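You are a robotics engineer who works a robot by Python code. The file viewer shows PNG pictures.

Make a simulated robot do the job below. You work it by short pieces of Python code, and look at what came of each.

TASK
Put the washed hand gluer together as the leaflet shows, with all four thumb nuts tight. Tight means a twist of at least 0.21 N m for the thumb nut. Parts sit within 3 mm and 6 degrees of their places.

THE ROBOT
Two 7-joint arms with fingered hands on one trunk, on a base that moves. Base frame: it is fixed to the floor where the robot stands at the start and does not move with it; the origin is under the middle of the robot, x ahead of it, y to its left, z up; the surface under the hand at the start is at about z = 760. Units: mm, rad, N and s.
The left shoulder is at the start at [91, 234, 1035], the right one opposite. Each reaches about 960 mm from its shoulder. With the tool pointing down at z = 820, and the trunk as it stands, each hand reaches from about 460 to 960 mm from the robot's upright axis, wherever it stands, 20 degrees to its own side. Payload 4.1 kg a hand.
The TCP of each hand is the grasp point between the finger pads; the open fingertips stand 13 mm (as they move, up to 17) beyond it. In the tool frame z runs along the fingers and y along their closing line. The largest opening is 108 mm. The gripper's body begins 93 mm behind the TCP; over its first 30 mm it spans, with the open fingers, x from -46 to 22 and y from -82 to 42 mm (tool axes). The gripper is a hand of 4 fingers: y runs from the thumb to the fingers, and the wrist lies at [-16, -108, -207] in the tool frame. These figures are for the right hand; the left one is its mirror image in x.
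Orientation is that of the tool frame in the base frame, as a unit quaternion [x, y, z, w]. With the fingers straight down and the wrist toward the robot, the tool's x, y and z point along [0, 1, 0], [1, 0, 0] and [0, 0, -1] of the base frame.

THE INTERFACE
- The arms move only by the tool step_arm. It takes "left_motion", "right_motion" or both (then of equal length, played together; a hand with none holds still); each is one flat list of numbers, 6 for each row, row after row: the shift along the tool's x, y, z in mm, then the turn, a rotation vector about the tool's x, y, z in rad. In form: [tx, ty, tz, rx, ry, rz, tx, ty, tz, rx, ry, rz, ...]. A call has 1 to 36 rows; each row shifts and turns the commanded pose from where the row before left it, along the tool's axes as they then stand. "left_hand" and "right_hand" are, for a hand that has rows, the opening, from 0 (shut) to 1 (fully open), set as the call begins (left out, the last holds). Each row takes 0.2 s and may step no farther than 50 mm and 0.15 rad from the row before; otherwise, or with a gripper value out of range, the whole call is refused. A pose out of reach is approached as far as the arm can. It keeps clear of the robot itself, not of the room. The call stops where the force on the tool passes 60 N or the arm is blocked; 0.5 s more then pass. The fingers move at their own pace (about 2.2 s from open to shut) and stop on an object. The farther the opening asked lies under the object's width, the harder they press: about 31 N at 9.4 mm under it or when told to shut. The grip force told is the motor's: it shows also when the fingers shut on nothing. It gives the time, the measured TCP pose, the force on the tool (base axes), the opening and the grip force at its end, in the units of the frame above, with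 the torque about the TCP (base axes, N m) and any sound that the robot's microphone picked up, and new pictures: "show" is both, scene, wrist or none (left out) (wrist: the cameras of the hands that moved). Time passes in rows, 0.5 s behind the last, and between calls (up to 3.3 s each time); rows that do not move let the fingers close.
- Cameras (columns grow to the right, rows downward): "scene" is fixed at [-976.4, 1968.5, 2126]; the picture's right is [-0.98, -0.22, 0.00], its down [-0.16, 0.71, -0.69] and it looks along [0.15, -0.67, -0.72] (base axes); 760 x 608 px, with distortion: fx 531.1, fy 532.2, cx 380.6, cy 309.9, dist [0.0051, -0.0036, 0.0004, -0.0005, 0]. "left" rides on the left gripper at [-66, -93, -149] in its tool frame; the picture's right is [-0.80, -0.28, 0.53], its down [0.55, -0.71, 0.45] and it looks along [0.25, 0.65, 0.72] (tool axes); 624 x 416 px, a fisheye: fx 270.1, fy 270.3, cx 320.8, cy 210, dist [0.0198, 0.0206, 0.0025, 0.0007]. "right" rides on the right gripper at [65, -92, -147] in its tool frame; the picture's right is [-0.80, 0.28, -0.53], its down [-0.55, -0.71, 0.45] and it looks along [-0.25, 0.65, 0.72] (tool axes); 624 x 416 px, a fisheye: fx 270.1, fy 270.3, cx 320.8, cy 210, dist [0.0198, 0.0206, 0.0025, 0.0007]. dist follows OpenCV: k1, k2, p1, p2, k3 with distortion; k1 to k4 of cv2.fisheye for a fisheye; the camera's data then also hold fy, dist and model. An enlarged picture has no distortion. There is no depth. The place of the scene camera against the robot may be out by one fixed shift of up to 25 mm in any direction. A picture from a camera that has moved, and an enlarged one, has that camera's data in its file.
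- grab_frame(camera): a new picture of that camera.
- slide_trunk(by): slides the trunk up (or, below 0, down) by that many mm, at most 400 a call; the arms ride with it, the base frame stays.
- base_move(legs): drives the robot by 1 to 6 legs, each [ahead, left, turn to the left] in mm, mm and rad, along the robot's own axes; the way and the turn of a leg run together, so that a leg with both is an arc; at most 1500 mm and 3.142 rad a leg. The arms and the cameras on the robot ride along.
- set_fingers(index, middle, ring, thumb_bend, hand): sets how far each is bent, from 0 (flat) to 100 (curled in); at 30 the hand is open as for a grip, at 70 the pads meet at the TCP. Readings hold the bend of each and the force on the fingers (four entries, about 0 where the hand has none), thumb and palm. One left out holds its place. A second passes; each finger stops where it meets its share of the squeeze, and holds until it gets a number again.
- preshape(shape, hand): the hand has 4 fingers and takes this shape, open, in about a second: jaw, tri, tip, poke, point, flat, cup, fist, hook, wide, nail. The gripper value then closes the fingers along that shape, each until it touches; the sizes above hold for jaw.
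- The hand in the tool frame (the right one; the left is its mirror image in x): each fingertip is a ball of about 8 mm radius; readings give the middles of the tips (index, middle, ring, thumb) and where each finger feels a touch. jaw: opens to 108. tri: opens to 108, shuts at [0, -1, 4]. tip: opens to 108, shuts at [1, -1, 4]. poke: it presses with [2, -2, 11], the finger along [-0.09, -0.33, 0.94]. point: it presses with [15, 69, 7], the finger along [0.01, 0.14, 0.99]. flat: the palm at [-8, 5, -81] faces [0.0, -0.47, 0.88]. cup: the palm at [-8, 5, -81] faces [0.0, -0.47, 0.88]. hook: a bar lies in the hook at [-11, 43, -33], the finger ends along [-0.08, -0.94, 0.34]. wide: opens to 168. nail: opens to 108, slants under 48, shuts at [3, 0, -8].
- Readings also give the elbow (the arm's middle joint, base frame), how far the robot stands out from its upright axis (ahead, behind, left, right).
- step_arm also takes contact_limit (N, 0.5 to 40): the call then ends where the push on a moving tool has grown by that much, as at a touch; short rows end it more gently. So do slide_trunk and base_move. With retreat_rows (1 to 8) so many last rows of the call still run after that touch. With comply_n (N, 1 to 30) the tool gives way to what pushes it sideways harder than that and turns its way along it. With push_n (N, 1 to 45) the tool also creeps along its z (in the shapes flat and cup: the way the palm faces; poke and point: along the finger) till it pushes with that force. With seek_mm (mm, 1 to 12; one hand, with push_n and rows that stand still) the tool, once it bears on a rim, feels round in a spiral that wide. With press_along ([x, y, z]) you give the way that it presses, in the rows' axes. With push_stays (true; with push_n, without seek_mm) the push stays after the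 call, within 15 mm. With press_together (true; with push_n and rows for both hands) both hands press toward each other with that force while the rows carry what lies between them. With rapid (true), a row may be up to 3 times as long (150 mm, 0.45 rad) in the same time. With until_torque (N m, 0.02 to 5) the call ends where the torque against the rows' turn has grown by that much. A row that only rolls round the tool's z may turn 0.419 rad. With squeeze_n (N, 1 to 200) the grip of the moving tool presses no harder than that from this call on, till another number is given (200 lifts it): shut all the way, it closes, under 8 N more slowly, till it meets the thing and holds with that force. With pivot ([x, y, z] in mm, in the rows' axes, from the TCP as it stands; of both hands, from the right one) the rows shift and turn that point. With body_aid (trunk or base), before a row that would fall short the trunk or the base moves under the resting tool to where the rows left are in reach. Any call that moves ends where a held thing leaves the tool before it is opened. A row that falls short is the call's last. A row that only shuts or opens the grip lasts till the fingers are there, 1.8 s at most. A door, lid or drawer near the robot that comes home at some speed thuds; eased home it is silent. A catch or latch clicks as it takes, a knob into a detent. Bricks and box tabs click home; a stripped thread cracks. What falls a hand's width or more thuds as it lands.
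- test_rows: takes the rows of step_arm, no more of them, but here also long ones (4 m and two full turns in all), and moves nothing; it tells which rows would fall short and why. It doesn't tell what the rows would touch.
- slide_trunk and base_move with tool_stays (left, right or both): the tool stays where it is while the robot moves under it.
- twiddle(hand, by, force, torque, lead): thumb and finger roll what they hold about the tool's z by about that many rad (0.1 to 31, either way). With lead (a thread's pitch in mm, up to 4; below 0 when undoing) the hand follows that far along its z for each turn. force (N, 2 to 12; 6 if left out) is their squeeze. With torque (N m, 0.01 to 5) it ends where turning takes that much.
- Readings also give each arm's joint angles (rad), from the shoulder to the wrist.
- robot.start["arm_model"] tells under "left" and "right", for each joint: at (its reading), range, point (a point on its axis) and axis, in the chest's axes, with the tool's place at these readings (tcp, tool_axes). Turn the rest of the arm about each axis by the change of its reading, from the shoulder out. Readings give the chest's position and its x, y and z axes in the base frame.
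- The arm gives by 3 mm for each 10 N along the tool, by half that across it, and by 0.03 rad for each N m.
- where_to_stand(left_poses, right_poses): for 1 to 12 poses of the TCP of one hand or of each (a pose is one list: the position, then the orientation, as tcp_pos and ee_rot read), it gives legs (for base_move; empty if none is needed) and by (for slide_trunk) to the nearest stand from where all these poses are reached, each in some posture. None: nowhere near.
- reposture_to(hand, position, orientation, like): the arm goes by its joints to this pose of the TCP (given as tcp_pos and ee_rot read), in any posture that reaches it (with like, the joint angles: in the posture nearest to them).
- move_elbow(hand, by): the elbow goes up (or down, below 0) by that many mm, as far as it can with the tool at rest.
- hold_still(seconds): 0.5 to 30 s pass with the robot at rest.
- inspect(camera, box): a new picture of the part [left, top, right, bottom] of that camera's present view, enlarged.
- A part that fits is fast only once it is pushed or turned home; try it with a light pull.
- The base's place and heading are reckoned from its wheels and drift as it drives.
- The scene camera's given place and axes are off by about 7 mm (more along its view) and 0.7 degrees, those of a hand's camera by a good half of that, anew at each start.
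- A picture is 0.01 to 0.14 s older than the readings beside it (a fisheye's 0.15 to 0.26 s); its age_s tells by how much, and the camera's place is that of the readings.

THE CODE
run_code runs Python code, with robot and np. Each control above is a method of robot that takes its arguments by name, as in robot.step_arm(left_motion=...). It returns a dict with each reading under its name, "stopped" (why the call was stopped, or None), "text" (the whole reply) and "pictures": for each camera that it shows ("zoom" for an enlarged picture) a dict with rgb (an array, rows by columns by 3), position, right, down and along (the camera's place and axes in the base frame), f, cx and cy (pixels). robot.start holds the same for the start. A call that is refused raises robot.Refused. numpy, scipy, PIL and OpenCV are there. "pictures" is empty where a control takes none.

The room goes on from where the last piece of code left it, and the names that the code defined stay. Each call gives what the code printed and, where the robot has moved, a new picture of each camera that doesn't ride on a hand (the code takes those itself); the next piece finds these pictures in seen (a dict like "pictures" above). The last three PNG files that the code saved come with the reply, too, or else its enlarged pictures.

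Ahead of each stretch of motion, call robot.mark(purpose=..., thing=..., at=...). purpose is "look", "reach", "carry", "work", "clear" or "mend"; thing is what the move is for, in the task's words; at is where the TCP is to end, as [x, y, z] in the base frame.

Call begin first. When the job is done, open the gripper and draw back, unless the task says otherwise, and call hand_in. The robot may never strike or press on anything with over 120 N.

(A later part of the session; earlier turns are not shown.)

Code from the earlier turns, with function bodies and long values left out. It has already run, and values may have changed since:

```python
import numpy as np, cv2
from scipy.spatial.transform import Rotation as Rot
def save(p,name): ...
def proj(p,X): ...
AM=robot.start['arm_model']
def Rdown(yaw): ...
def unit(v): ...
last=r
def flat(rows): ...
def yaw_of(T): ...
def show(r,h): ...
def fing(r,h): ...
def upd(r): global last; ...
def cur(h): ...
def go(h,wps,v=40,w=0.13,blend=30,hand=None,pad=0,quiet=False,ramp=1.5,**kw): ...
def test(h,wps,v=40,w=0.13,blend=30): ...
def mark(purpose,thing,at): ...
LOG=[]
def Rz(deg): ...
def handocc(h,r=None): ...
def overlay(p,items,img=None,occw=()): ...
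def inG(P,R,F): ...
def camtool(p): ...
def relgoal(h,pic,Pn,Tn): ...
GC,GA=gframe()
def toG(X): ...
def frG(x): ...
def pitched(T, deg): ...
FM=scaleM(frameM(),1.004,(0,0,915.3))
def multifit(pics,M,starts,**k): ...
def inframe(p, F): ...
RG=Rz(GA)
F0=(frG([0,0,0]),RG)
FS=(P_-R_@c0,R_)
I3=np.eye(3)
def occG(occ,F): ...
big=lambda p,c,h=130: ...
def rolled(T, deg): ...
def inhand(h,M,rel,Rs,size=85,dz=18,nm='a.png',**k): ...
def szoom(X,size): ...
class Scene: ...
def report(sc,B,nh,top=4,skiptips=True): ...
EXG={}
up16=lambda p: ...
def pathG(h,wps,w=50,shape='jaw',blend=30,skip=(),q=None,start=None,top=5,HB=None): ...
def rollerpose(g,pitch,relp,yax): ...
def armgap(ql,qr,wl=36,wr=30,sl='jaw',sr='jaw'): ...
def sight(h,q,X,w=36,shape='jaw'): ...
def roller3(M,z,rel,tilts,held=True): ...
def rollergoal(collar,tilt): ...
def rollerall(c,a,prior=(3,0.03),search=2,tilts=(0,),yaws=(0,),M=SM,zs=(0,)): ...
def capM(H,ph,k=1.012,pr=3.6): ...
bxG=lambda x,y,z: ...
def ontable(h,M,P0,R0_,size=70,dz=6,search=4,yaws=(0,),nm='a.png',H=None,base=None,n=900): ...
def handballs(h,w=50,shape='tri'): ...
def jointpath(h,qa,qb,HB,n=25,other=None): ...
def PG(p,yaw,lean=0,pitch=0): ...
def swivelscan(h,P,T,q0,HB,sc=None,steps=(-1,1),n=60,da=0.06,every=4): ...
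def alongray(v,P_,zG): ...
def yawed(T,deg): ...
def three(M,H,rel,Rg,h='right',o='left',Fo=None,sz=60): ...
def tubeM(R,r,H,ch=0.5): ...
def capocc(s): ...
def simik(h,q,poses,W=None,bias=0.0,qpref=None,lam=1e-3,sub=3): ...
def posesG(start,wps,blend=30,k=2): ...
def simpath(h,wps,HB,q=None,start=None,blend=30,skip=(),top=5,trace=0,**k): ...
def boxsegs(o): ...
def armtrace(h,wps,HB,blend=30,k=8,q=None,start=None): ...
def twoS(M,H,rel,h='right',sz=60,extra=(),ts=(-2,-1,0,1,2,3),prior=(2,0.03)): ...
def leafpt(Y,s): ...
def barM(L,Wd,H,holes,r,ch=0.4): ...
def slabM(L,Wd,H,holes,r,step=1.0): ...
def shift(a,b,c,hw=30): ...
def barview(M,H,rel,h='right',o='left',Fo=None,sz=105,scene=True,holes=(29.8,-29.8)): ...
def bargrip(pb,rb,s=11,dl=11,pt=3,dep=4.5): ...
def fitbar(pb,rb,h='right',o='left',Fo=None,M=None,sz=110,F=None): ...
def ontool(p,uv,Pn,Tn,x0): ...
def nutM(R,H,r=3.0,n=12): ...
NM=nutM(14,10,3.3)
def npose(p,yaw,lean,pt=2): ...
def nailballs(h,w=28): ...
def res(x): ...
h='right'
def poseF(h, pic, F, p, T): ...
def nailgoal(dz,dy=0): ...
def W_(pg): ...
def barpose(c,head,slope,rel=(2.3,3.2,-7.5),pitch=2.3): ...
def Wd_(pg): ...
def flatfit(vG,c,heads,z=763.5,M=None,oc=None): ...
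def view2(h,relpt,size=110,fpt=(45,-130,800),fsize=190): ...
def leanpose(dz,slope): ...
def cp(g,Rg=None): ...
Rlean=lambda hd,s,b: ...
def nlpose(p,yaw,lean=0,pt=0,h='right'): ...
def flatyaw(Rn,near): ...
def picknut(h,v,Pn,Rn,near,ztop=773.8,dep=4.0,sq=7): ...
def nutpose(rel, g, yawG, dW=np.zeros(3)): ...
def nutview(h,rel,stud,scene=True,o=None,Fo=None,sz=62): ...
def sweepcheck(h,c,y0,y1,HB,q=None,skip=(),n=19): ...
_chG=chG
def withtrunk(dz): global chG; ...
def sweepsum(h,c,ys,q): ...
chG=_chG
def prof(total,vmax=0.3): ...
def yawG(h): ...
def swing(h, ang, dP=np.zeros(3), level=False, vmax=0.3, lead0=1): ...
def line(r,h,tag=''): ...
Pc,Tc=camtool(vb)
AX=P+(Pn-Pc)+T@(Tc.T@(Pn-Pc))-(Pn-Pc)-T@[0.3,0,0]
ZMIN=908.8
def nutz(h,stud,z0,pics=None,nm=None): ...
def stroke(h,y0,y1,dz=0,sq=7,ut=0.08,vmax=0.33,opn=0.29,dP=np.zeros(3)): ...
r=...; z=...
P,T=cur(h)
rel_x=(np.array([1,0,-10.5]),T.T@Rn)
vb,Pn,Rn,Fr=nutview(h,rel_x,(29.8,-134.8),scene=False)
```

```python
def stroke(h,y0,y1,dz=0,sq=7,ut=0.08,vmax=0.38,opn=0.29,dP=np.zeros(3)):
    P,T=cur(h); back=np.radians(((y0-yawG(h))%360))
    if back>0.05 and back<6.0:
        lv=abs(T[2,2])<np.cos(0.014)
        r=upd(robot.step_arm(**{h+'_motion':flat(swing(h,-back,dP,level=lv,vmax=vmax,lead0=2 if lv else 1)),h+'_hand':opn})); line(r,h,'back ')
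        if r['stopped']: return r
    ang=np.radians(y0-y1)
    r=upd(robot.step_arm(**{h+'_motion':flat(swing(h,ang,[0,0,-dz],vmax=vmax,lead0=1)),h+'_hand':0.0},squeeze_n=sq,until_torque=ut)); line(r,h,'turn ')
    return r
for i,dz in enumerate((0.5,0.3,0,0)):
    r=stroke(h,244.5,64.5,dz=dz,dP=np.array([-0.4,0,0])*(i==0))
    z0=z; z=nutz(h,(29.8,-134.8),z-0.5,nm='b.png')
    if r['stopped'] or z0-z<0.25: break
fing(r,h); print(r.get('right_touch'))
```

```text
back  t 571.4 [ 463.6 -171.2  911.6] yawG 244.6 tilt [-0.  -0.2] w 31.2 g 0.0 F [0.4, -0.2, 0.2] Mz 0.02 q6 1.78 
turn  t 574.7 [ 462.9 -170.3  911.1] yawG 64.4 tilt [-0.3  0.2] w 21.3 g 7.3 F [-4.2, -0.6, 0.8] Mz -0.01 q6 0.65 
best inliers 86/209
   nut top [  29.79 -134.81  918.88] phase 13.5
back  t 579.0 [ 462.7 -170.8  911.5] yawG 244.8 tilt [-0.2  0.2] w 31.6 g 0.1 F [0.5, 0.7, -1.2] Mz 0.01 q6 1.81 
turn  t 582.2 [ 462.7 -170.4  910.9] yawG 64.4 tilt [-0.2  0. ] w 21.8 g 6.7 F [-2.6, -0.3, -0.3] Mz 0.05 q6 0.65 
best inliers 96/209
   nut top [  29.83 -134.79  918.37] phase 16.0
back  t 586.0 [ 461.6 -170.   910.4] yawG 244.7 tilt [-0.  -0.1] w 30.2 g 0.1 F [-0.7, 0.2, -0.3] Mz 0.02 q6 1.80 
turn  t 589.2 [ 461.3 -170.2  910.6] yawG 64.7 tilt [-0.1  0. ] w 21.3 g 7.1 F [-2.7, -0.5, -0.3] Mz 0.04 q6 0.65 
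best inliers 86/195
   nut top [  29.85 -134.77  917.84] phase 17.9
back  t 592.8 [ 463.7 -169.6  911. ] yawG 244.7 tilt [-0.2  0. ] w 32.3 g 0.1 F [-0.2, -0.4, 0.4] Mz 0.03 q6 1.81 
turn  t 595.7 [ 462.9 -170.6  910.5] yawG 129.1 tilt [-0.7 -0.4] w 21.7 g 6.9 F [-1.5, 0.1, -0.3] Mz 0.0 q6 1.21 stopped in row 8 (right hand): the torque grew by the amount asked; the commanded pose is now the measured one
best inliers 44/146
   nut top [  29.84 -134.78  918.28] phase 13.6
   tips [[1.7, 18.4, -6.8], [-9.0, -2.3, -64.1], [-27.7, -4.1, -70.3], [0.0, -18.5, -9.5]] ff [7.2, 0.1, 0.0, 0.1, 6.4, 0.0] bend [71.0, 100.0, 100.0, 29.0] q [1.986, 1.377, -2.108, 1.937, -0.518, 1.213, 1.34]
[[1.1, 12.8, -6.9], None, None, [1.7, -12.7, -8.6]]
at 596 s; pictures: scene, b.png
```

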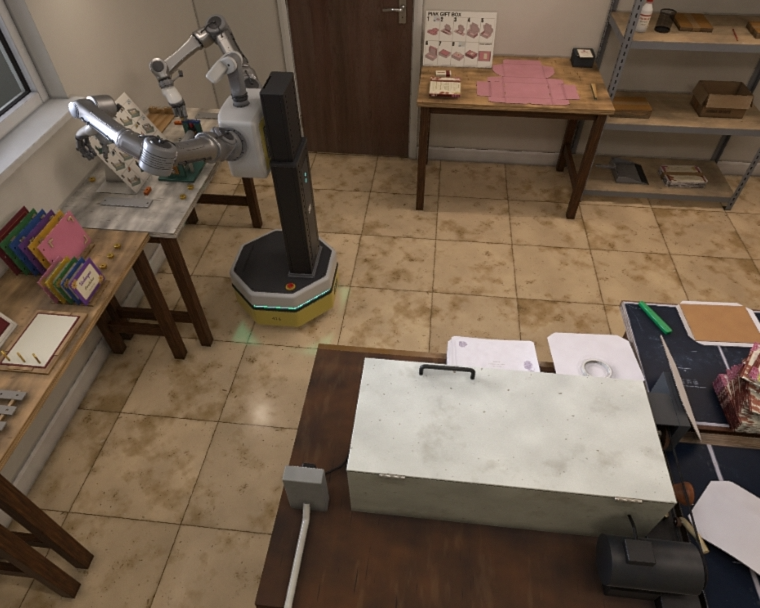

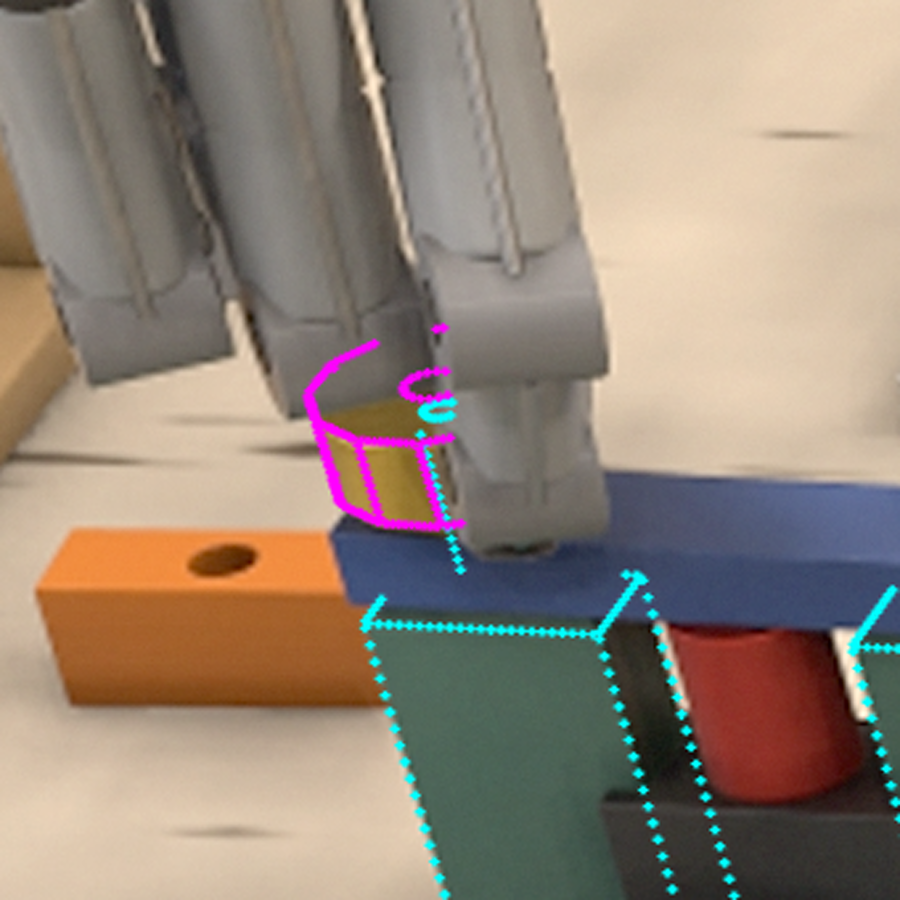

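```python
P,T=cur(h)
v,Pn,Rn,rel_x=inhand(h,NM,[0.8,0.3,-10.3],[RG@Rz(a) for a in (0,8,16,24)],size=70,dz=5)
print('flats at yawG',flatyaw(Rn,yaw_of(T))-GA,'tool',yawG(h))
```

```text
best inliers 108/149
in tool [  0.05   0.33 -10.08] rot vs first [-0.55  0.21 14.15]
flats at yawG 119.14817181166462 tool 129.12855915311928
at 596 s; pictures: a.png
```

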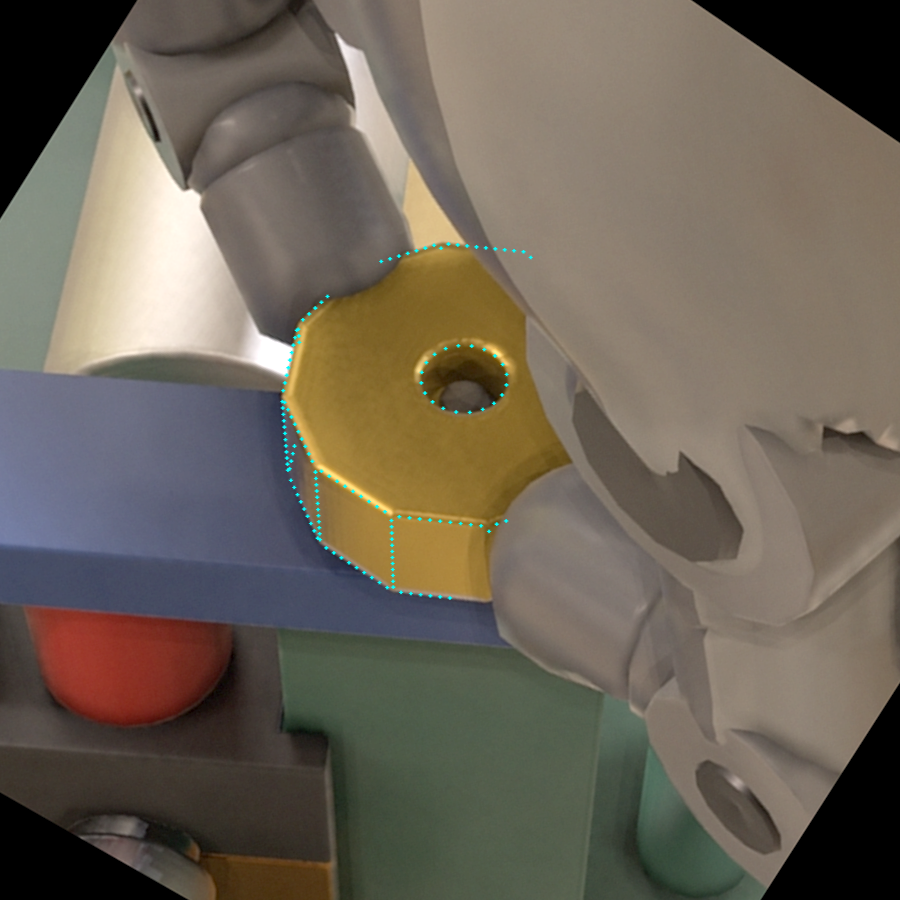

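```python
rows=swing(h,np.radians(14),np.array([0,0,-2.0]),level=True,vmax=0.1,lead0=2)
r=upd(robot.step_arm(right_motion=flat(rows),right_hand=0.28)); line(r,h,'regrip')
r=upd(robot.step_arm(right_motion=[0]*6*4,right_hand=0.0,squeeze_n=28)); line(r,h,'squeeze'); fing(r,h); print(r.get('right_touch'),r['right_moment'])
r=upd(robot.step_arm(right_motion=[0,0,0,0,0,0.026]*34,until_torque=0.27)); line(r,h,'tighten'); fing(r,h); print(r.get('right_touch'),r['right_moment']); show(r,h)
v,Pn,Rn,rel_x=inhand(h,NM,[0.8,0.3,-12],[RG@Rz(a) for a in (0,8,16,24)],size=70,dz=5)
print('flats at yawG',flatyaw(Rn,yaw_of(cur(h)[1]))-GA,'tool',yawG(h))
```

```text
regrip t 598.1 [ 462.5 -170.3  908.8] yawG 115.2 tilt [-0.2  0.3] w 30.0 g 0.1 F [0.5, 0.1, -0.3] Mz 0.02 q6 1.06 
squeeze t 599.8 [ 457.4 -173.2  908.7] yawG 115.4 tilt [-0.1  0.3] w 19.6 g 28.0 F [-14.5, -8.7, 0.0] Mz 0.1 q6 1.07 
   tips [[1.7, 15.0, -9.3], [-8.7, -4.4, -61.6], [-26.4, -5.6, -70.5], [1.5, -17.5, -10.0]] ff [29.2, 0.1, 0.1, 0.1, 25.2, 0.1] bend [72.0, 100.0, 100.0, 28.0] q [1.995, 1.459, -2.131, 2.007, -0.532, 1.066, 1.511]
[[0.3, 12.5, -9.2], None, None, [-1.3, -11.7, -10.4]] [0.06, -0.12, 0.1]
tighten t 608.7 [ 455.5 -168.5  909.2] yawG 65.5 tilt [ 0.2 -0.2] w 18.0 g 27.9 F [-19.1, 5.5, 0.5] Mz 0.32 q6 0.64 
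   tips [[1.7, 13.9, -8.6], [-8.7, -2.0, -62.6], [-26.9, -3.5, -71.0], [1.5, -17.5, -10.0]] ff [35.1, 0.0, 0.1, 0.1, 26.8, 0.0] bend [72.0, 100.0, 100.0, 25.0] q [2.138, 1.651, -2.206, 2.224, -0.953, 0.635, 2.559]
[[0.0, 10.8, -8.9], None, None, [-0.7, -11.8, -10.2]] [-0.09, -0.11, 0.32]
t 608.7 right P [ 455.5 -168.5  909.2] yaw 71.67 z-axis [0.004, -0.003, -1.0] w 18.0 grip 27.9 F [-19.1, 5.5, 0.5] M [-0.09, -0.11, 0.32] | stopped: None
   > right joints allow a turn about the tool's z of: [0.175, -5.934]
best inliers 27/130
in tool [ -0.23  -0.39 -11.37] rot vs first [-0.31 -0.01  9.22]
flats at yawG 54.21648847960222 tool 65.53194492826722
at 609 s; pictures: scene, a.png
```

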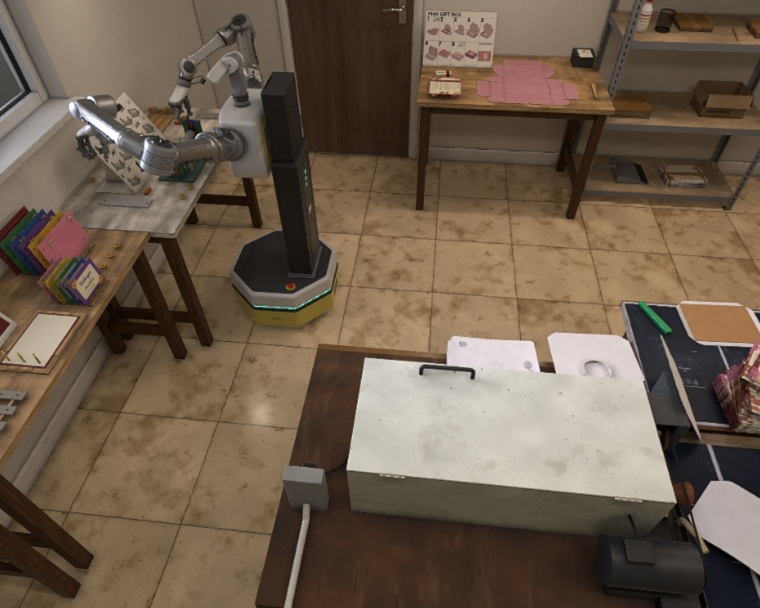

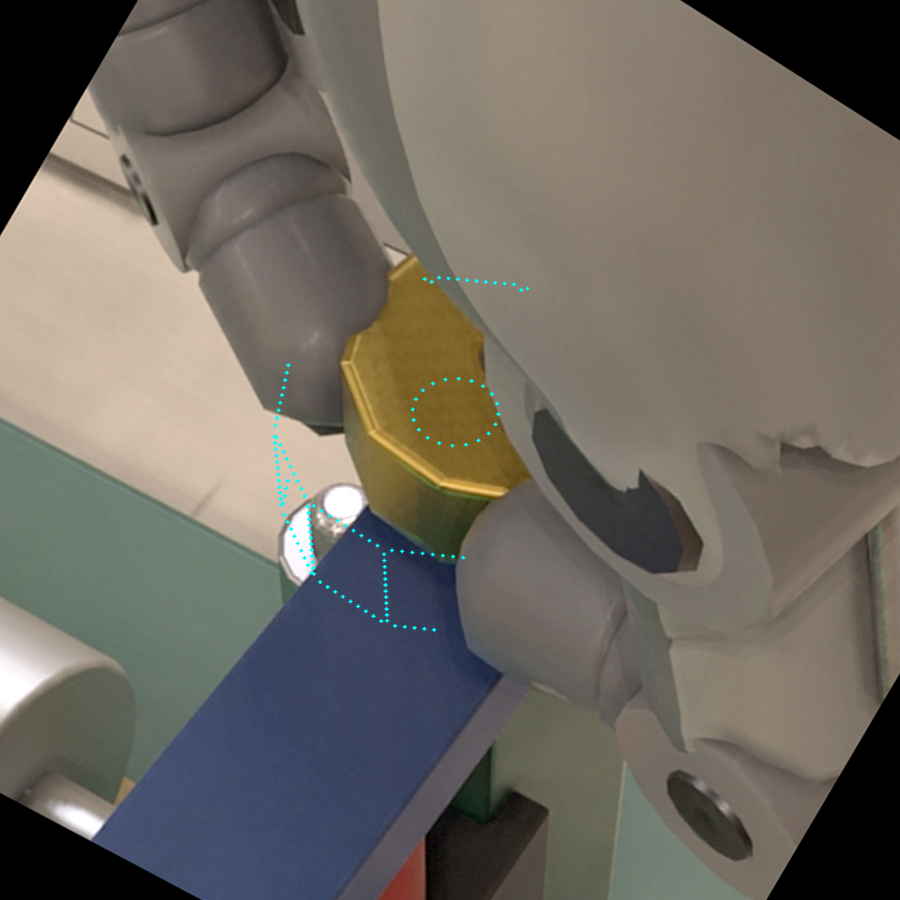

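```python
rr=[robot.grab_frame(camera='right') for _ in range(1)]
print([k for k in rr[0].keys()])
r=upd(robot.hold_still(seconds=0.5)); print([(k,r[k]) for k in r if k.startswith('right_') and ('force' in k or 'moment' in k)])
P,T=cur(h)
v,Pn,Rn,rel_x=inhand(h,NM,[-6.5,1,-11.5],[RG@Rz(a) for a in (0,8,16,24)],size=70,dz=5)
print('flats at yawG',flatyaw(Rn,yaw_of(cur(h)[1]))-GA,'tool',yawG(h))
rv=T@rel_x[0]; F=np.array(r['right_mean force']); print('Mz about the stud',r['right_moment'][2]-np.cross(rv,F)[2]/1000)
z=nutz(h,(29.8,-134.8),917.5,nm='b.png')
```

```text
['stopped', 'text', 'taken', 'pictures']
[('right_wrist_force', [-18.5, 5.6, 0.2]), ('right_mean force', [-19.91, 5.58, 0.05]), ('right_moment', [-0.05, -0.19, 0.29]), ('right_finger_force', 28.1), ('right_finger forces', [35.0, 0.0, 0.0, 0.1, 26.6, 0.1])]
best inliers 65/110
in tool [ -7.35   0.95 -11.84] rot vs first [ 0.4  -0.44  7.32]
flats at yawG 52.32219923988778 tool 65.53194492826722
Mz about the stud 0.27706400408907444
best inliers 70/158
   nut top [  29.9  -134.75  917.74] phase 5.9
at 609 s; pictures: scene, a.png, b.png
```

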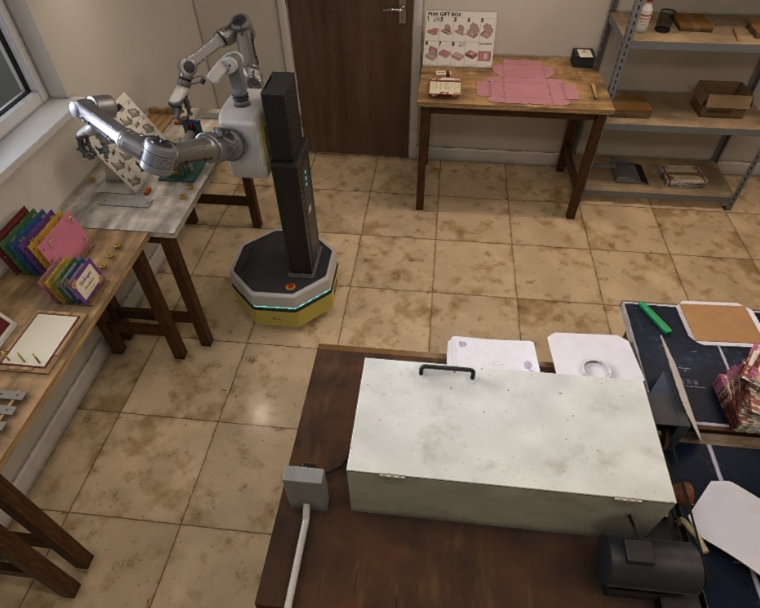

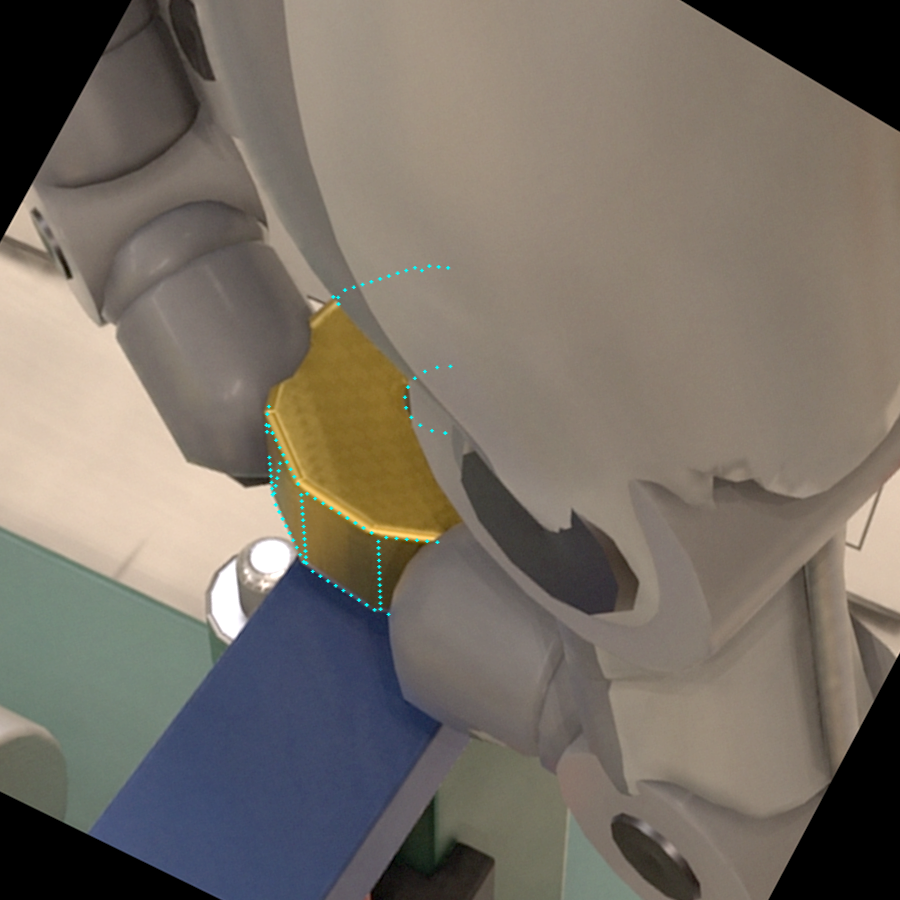

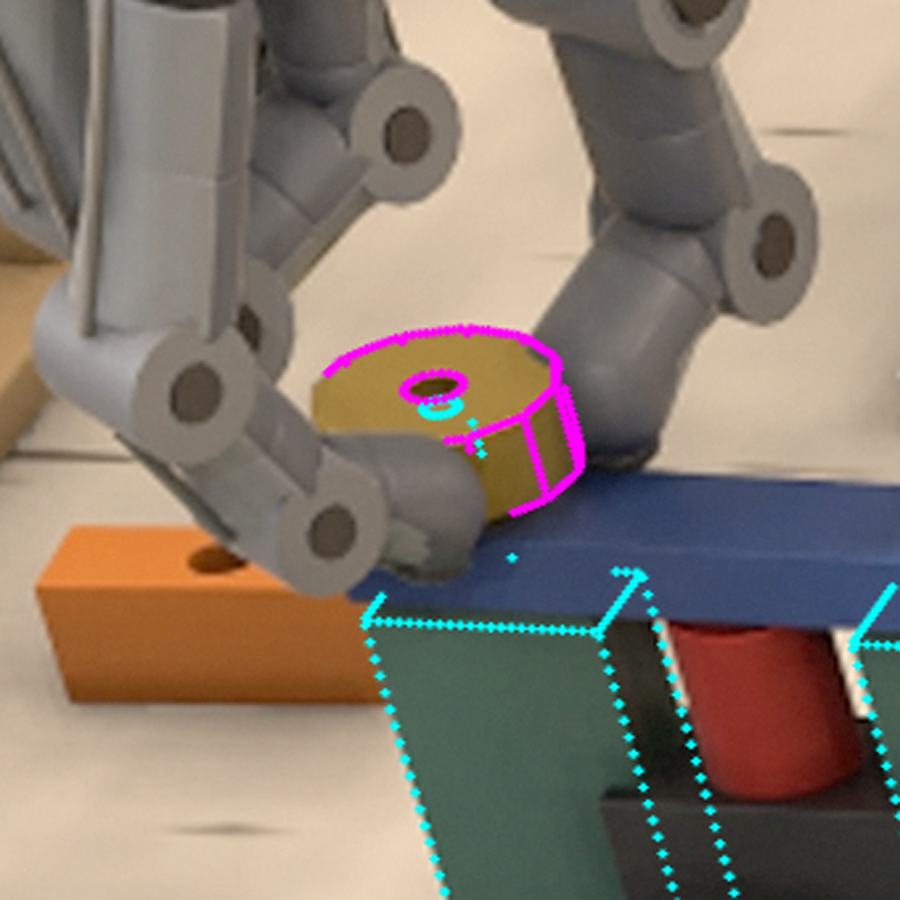

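```python
NUTON=[(29.8,-134.8)]; EXG['nRB']=(np.array([29.8,-134.8,910.6]),I3,np.array([13,13,7.]))
HB3=handballs(h,40,'tri'); P,T=cur(h)
TRI=np.array([0,0.5,3.6])
def trpose(p,yaw,lean=0,pt=0):
    T_=RG@pitched(rolled(Rdown(yaw),lean),pt); return frG(p)-T_@TRI,T_
pa=np.array([-84.5,201,767.3])
ql=np.array(last['left_joint angles'])
for ya in (150,180,210):
    wps=[(P+[5,-2,50],T),trpose([-15,-20,975],(65+ya)/2),trpose(pa+[0,-10,170],ya-10),trpose(pa+[0,0,45],ya)]
    print(ya); q=simpath(h,wps,nailballs(h,38),blend=[25,80,50],top=4)
    q2=simpath(h,[trpose(pa,ya)],HB3,q=q,start=wps[-1],top=4,skip=('nuta',)); print('gap',armgap(ql,q2))
    q3=simpath(h,[trpose(pa+[0,0,60],ya),trpose([-70,150,965],ya+10),trpose([-29.8,-120,965],240),trpose([-29.8,-134.8,920],244.5)],handballs(h,24,'tri'),q=q2,start=trpose(pa,ya),blend=[30,60,20],top=4,skip=('nuta','stud-1-1'))
q=sweepcheck(h,[-29.8,-134.8,919.5],244.5,64.5,handballs(h,33,'tri'),q=q3,skip=('stud-1-1',))
```

```text
150
clear [(4.5, 'nRB', 34, [22, -135, 906]), (9.5, 'barR', 34, [22, -135, 905]), (10.5, 'barL', 37, [-84, 195, 891]), (13.6, 'post-1+1', 37, [-84, 195, 886])] margin 0.30 err 0.0 [ 1.87  0.46 -1.81  1.84 -0.55  0.8   1.64]
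clear [(-3.3, 'barL', 52, [-84, 201, 771]), (0.2, 'stud-1+1', 52, [-84, 201, 771]), (0.4, 'table', 0, [-84, 201, 771]), (1.9, 'stud+1+1', 'arm1', [-84, 201, 771])] margin 0.67 err 0.0 [ 1.81  0.42 -1.86  1.82 -0.6   0.74  1.62]
gap (243, 30, 52)
clear [(-3.3, 'barL', 52, [-84, 201, 771]), (0.2, 'stud-1+1', 52, [-84, 201, 771]), (0.4, 'table', 0, [-84, 201, 771]), (1.9, 'stud+1+1', 'arm1', [-84, 201, 771])] margin 0.00 err 2.9 [ 1.82  1.06 -1.55  2.12 -1.09  1.97  0.26]
180
clear [(4.5, 'nRB', 34, [22, -135, 906]), (9.5, 'barR', 34, [22, -135, 905]), (15.0, 'stud+1-1', 0, [22, -135, 908]), (17.1, 'post+1-1', 34, [22, -135, 905])] margin 0.30 err 0.0 [ 1.88  0.33 -1.78  1.67 -0.55  1.15  1.25]
clear [(-6.0, 'stud+1+1', 55, [-84, 201, 771]), (-0.6, 'barL', 55, [-84, 201, 771]), (0.4, 'table', 10, [-84, 201, 771]), (7.6, 'post+1+1', 55, [-84, 201, 771])] margin 0.69 err 0.0 [ 1.82  0.28 -1.83  1.65 -0.59  1.1   1.22]
gap (189, 30, 52)
clear [(-6.0, 'stud+1+1', 55, [-84, 201, 771]), (-0.6, 'barL', 55, [-84, 201, 771]), (0.4, 'table', 10, [-84, 201, 771]), (7.5, 'barR', 10, [-30, -134, 924])] margin 0.00 err 0.0 [ 1.83  1.06 -1.55  2.12 -1.09  1.97  0.26]
210
clear [(4.5, 'nRB', 34, [22, -135, 906]), (9.5, 'barR', 34, [22, -135, 905]), (15.0, 'stud+1-1', 0, [22, -135, 908]), (17.1, 'post+1-1', 34, [22, -135, 905])] margin 0.30 err 0.0 [ 1.92  0.19 -1.75  1.55 -0.65  1.44  0.89]
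clear [(0.4, 'table', 10, [-84, 201, 771]), (20.2, 'base', 0, [-84, 201, 779]), (30.9, 'barL', 55, [-84, 201, 771]), (31.2, 'nutb', 35, [-84, 201, 771])] margin 0.55 err 0.0 [ 1.86  0.15 -1.8   1.53 -0.7   1.39  0.88]
gap (148, 30, 52)
clear [(0.4, 'table', 10, [-84, 201, 771]), (7.5, 'barR', 10, [-30, -134, 924]), (16.0, 'post-1-1', 10, [-30, -134, 924]), (20.1, 'base', 0, [-84, 201, 771])] margin 0.02 err 0.0 [ 1.86  1.06 -1.6   2.12 -1.08  1.94  0.24]
244 [ 1.85  1.06 -1.6   2.12 -1.09  1.94  0.25] mg 0.07 elb [ -30 -354 1192] arm [(175.4, 'nRB')] hand [(6.6, 'barR', 10), (14.4, 'post-1-1', 10)]
214 [ 1.83  1.12 -1.68  2.03 -0.9   1.84  0.58] mg 0.17 elb [ -42 -375 1186] arm [(156.6, 'leaflet')] hand [(4.7, 'barR', 32), (13.4, 'post-1-1', 32)]
184 [ 1.82  1.22 -1.74  1.99 -0.75  1.68  0.91] mg 0.33 elb [ -68 -406 1181] arm [(138.5, 'leaflet')] hand [(3.0, 'barR', 32), (7.7, 'nRB', 35)]
154 [ 1.81  1.36 -1.79  2.02 -0.65  1.46  1.23] mg 0.49 elb [-108 -442 1177] arm [(155.1, 'leaflet')] hand [(3.0, 'barR', 32), (9.2, 'nRB', 35)]
124 [ 1.82  1.52 -1.84  2.11 -0.63  1.2   1.58] mg 0.41 elb [-161 -474 1175] arm [(166.1, 'nRB')] hand [(5.9, 'barR', 0), (13.9, 'post-1-1', 0)]
94 [ 1.88  1.68 -1.89  2.22 -0.73  0.93  2.03] mg 0.29 elb [-215 -497 1172] arm [(181.4, 'nRB')] hand [(9.9, 'barR', 0), (17.0, 'post-1-1', 0)]
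64 [ 1.99  1.78 -1.93  2.34 -1.06  0.75  2.73] mg 0.17 elb [-255 -507 1171] arm [(195.7, 'nRB')] hand [(5.6, 'barR', 10), (14.1, 'post-1-1', 10)]
64 [ 1.99  1.78 -1.93  2.34 -1.06  0.75  2.73] mg 0.17 elb [-255 -507 1171] arm [(195.7, 'nRB')] hand [(5.6, 'barR', 10), (14.1, 'post-1-1', 10)]
at 609 s; pictures: none, as the robot has not moved
```

```python
ya=230; P,T=cur(h)
r=upd(robot.step_arm(right_motion=[0]*6,right_hand=0.37,squeeze_n=8)); line(r,h,'open')
P,T=cur(h)
wps=[(P+[0,0,50],T),trpose([-15,-20,980],140),trpose(pa+[-5,-10,190],215),trpose(pa+[0,0,42],ya)]
q=simpath(h,wps,nailballs(h,40),blend=[25,80,60],top=5); print(armgap(ql,q))
B=handballs(h,108,'tri'); pe=inG(*wps[-1],F0); B[:,:3]=pe[0]+B[:,:3]@pe[1].T; print(report(Scene(),B,len(B)))
mark('reach','second thumb nut',trpose(pa,ya)[0])
r=go(h,wps,v=38,w=0.13,blend=[25,80,60],ramp=2.5)
assert not r['stopped']
r=upd(robot.preshape(shape='tri',hand=h)); fing(r,h)
v,Pn,Rn=ontable(h,NM,frG([-84.5,201,770.5]),RG,size=80,dz=5,search=6,yaws=(0,10,20))
```

```text
open t 611.4 [ 454.5 -168.1  907.1] yawG 66.0 tilt [-0.1 -0.3] w 41.3 g 0.0 F [0.6, 0.2, -0.4] Mz -0.03 q6 0.64 
clear [(5.6, 'nRB', 34, [21, -134, 903]), (8.9, 'barR', 34, [21, -134, 903]), (16.3, 'post+1-1', 34, [21, -134, 903]), (16.3, 'stud+1-1', 17, [21, -134, 903]), (25.0, 'post-1-1', 34, [21, -134, 903])] margin 0.29 err 0.0 [ 1.95  0.11 -1.72  1.52 -0.77  1.58  0.68]
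(122, 36, 58)
[(33.6, 'nutb', 32), (39.0, 'base', 0), (42.4, 'table', 0), (45.2, 'barL', 47)]
t 618.2 right P [332.9 156.5 822.1] yaw -125.44 z-axis [0.008, 0.004, -1.0] w 40.8 grip 0.1 F [-0.3, 0.1, -1.3] M [-0.02, 0.0, 0.01] | stopped: None
   > right joints allow a turn about the tool's z of: [3.491, -3.665]
   rows 28 err [18.48  2.33  4.67] [  4.   -7.5 -27.5]
   tips [[8.3, 60.1, 4.8], [-10.2, 54.5, 3.8], [-27.4, -7.9, -61.0], [-7.4, -60.4, 1.5]] ff [0.1, 0.0, 0.0, 0.0, 0.0, 0.0] bend [31.0, 35.0, 95.0, 32.0] q [1.936, 0.136, -1.705, 1.494, -0.78, 1.6, 0.679]
best inliers 147/187
found [311.29 153.44 774.4 ] G [-87.4 201.  769.9] shift [-2.86 -0.32 -0.63] yaw 8.87 in tool [-14.39  15.18  48.18] pic-read [-1.4  0.9  0.3]
at 619 s; pictures: scene, a.png
```

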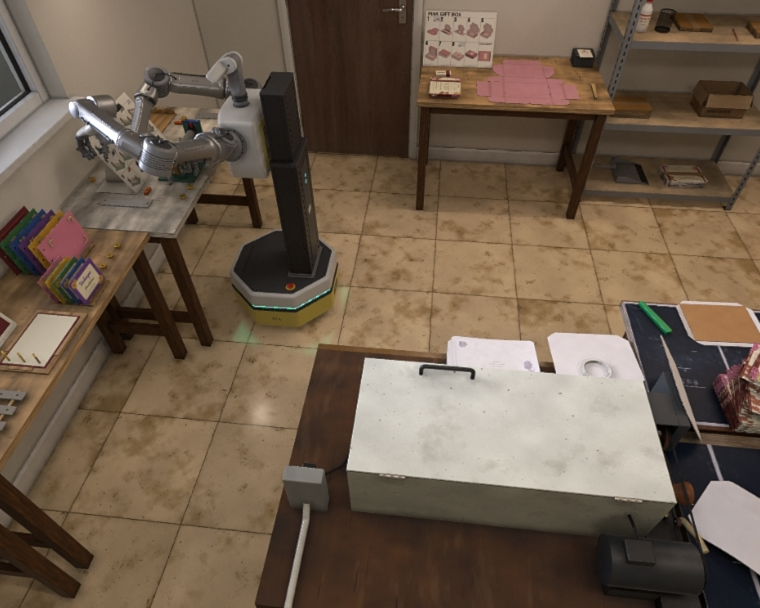

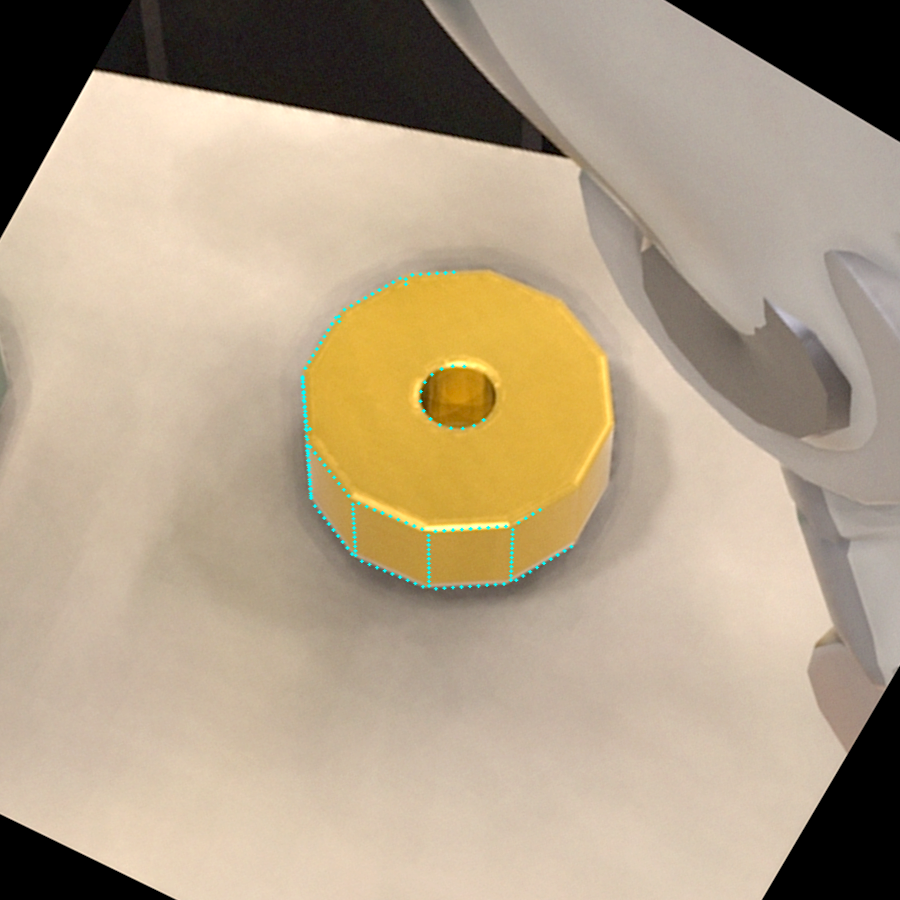

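```python
for k in (-2,-1): print([l for l in LOG[k]['text'].split('\n') if not l.startswith('left_') and ('right_' not in l or 'tcp' in l or 'elbow' in l or 'joint' in l)])
P,T=cur(h); print(np.round(toG(P),1))
Pa=Pn.copy(); yw=flatyaw(Rn,yaw_of(T)); Tn=Rdown(yw); gB=relgoal(h,v,Pa-[0,0,3.2]-Tn@TRI,Tn); print(yw,gB[0])
test(h,[(gB[0]+[0,0,20],Tn),gB],v=8)
```

```text
['t: 618.2', 'right_tcp_pos: [334.1, 166.3, 822.1]', 'right_joint angles: [1.936, 0.136, -1.705, 1.494, -0.78, 1.6, 0.679]', 'right_elbow: [456.3, -45.5, 1142.3]', "right joints allow a turn about the tool's z of: [3.491, -3.665]", 'trunk travel left (down, up): [-525.0, 415.0]', 'robot x, y, heading: [6.8, 7.1, 0.118]', 'stands out: [583.0, 289.0, 661.0, 313.0]', 'chest position: [10.7, 8.3, 1018.8]', 'chest axes: [[0.9928, 0.1201, -0.0034], [-0.1201, 0.9928, -0.0025], [0.0031, 0.0029, 1.0]]']
['t: 619.1', 'right_tcp_pos: [334.1, 166.1, 822.4]', 'right_joint angles: [1.936, 0.136, -1.705, 1.494, -0.78, 1.6, 0.679]', 'right_elbow: [458.5, -46.9, 1143.7]', 'trunk travel left (down, up): [-525.0, 415.0]', 'robot x, y, heading: [6.8, 7.1, 0.118]', 'stands out: [583.0, 289.0, 661.0, 312.0]', 'chest position: [10.7, 8.2, 1018.8]', 'chest axes: [[0.9928, 0.12, -0.0034], [-0.1201, 0.9928, -0.0025], [0.0031, 0.0029, 1.0]]']
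[-65.6 201.5 817.9]
-126.12963666220834 [313.04 152.87 774.45]
every row is in reach
right fingertips at the last pose, as now bent (base frame): [[285.0, 108.0, 770.0], [270.0, 121.0, 770.0], [295.0, 185.0, 834.0], [342.0, 217.0, 772.0]]
at 619 s; pictures: scene
```

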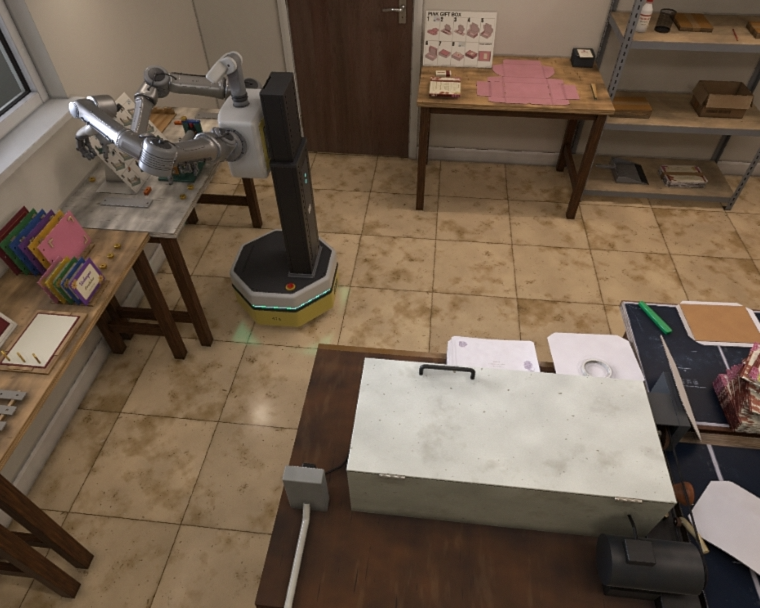

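```python
gA=(gB[0]+[0,0,22],Tn); gC=(gB[0]-[0,0,1.0],Tn)
r=go(h,[gA],v=7,ramp=2,hand=0.36); fing(r,h)
v,Pn,Rn=ontable(h,NM,Pn,Rn,size=70,dz=5,search=4)
d=unit(Pn-v['position']); Pa=Pn+d*(774.3-Pn[2])/d[2]
gC=relgoal(h,v,Pa-[0,0,4.0]-Tn@TRI,Tn)
r=go(h,[(gC[0]+[0,0,12],Tn),gC],v=4,blend=3,ramp=1.5,pad=1,contact_limit=3); fing(r,h); print(r.get('right_touch'))
v,Pn,Rn=ontable(h,NM,Pn,Rn,size=70,dz=5,search=4)
```

```text
t 621.0 right P [312.2 153.8 795.2] yaw -126.02 z-axis [-0.002, 0.001, -1.0] w 39.1 grip 0.0 F [-0.5, -0.3, 0.6] M [0.04, 0.03, 0.02] | stopped: None
   > right joints allow a turn about the tool's z of: [2.967, -4.712]
   rows 7 err [-0.84  0.93 -1.25] [0.6 1.9 1.9]
   tips [[10.2, 25.9, 4.1], [-10.0, 27.3, 4.5], [-26.8, -6.5, -59.5], [-2.4, -28.9, 2.8]] ff [0.1, 0.1, 0.1, 0.0, 0.0, 0.1] bend [56.0, 55.0, 95.0, 55.0] q [1.913, 0.105, -1.733, 1.532, -0.782, 1.532, 0.717]
best inliers 156/203
found [311.87 153.38 773.6 ] G [-86.8 200.9 769.1] shift [ 0.58 -0.06 -0.8 ] yaw 7.79 in tool [ 0.07  0.47 23.17] pic-read [-0.1 -0.   1.6]
t 622.9 right P [312.2 153.6 773. ] yaw -126.02 z-axis [-0.002, 0.001, -1.0] w 38.5 grip 0.2 F [0.1, 0.4, 0.4] M [-0.02, -0.01, 0.01] | stopped: None
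   > right joints allow a turn about the tool's z of: [2.967, -4.887]
   rows 9 err [-0.46 -0.35  0.67] [0.2 1.7 2.9]
   tips [[10.4, 26.7, 4.0], [-10.0, 27.3, 4.5], [-26.8, -6.5, -59.5], [-2.2, -28.2, 3.4]] ff [0.1, 0.1, 0.0, 0.1, 0.6, 0.0] bend [55.0, 56.0, 95.0, 56.0] q [1.883, 0.082, -1.759, 1.518, -0.808, 1.506, 0.71]
[None, None, None, [1.9, -31.9, 13.1]]
best inliers 152/198
found [312.18 153.05 772.5 ] G [-86.5 200.5 768. ] shift [ 0.31 -0.33 -1.11] yaw 7.82 in tool [0.57 0.95 1.25] pic-read [0.1 0.6 0.8]
at 623 s; pictures: scene, a.png
```

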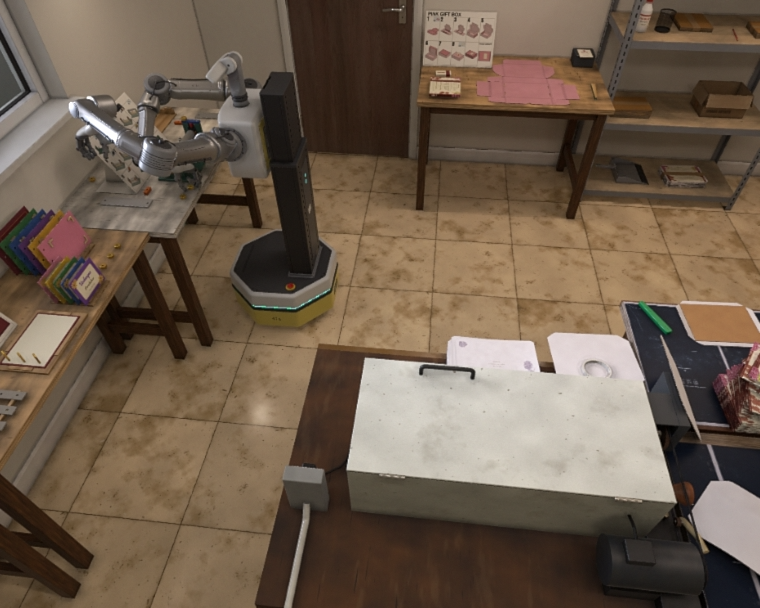

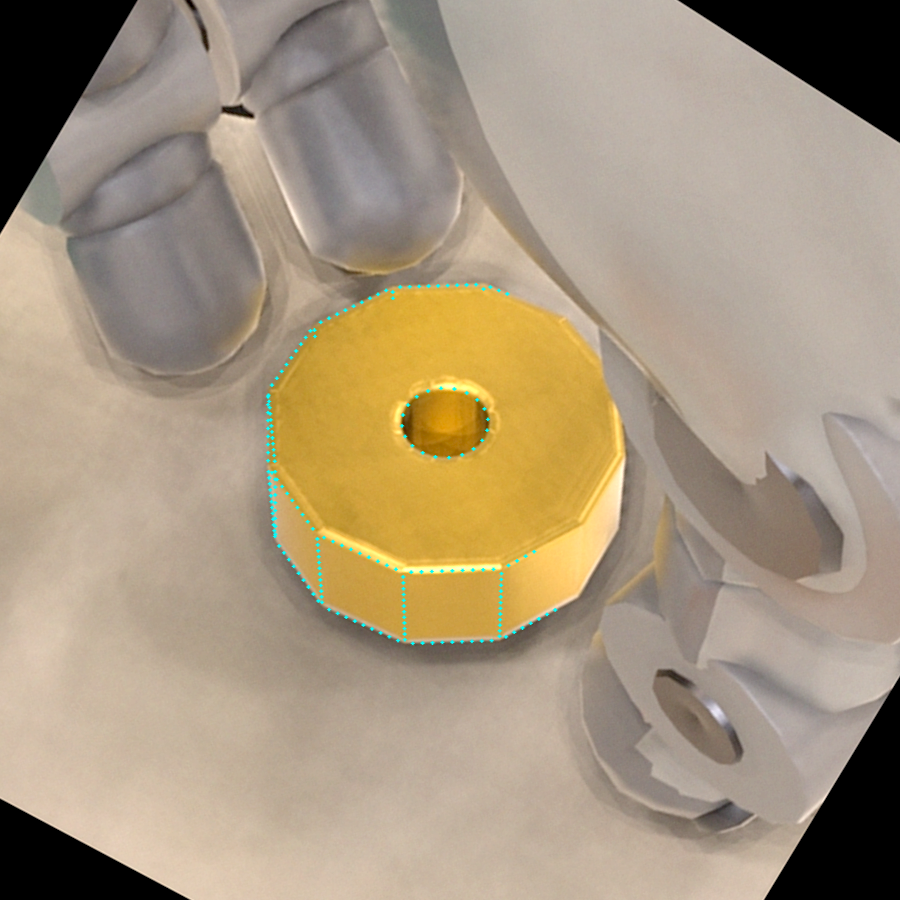

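```python
r=upd(robot.step_arm(right_motion=[0]*6*2,right_hand=0.0,squeeze_n=8)); line(r,h); fing(r,h); print(r.get('right_touch'))
v,Pn,Rn,rel_n=inhand(h,NM,[0.3,0.3,-0.3],[Rn],size=70,dz=5)
print(np.round(rel_n[1],3))
```

```text
t 624.4 [312.3 153.5 772.9] yawG 227.8 tilt [-0.1  0.1] w 21.3 g 5.4 F [0.1, 0.1, 0.5] Mz 0.05 q6 1.51 
   tips [[10.2, 16.9, 3.9], [-8.8, 17.4, 4.2], [-26.6, -7.4, -62.9], [-0.4, -17.7, 2.3]] ff [2.6, 2.7, 0.0, 0.0, 5.7, 0.0] bend [63.0, 62.0, 97.0, 62.0] q [1.883, 0.082, -1.759, 1.518, -0.808, 1.506, 0.71]
[[5.5, 13.4, 3.8], [-7.2, 13.9, 4.1], None, [-1.0, -14.0, 4.3]]
best inliers 132/162
in tool [0.38 1.09 0.03] rot vs first [-0.41 -0.42  0.11]
[[ 0.72 -0.69 -0.01]
 [-0.69 -0.72 -0.  ]
 [-0.01  0.01 -1.  ]]
at 624 s; pictures: scene, a.png
```

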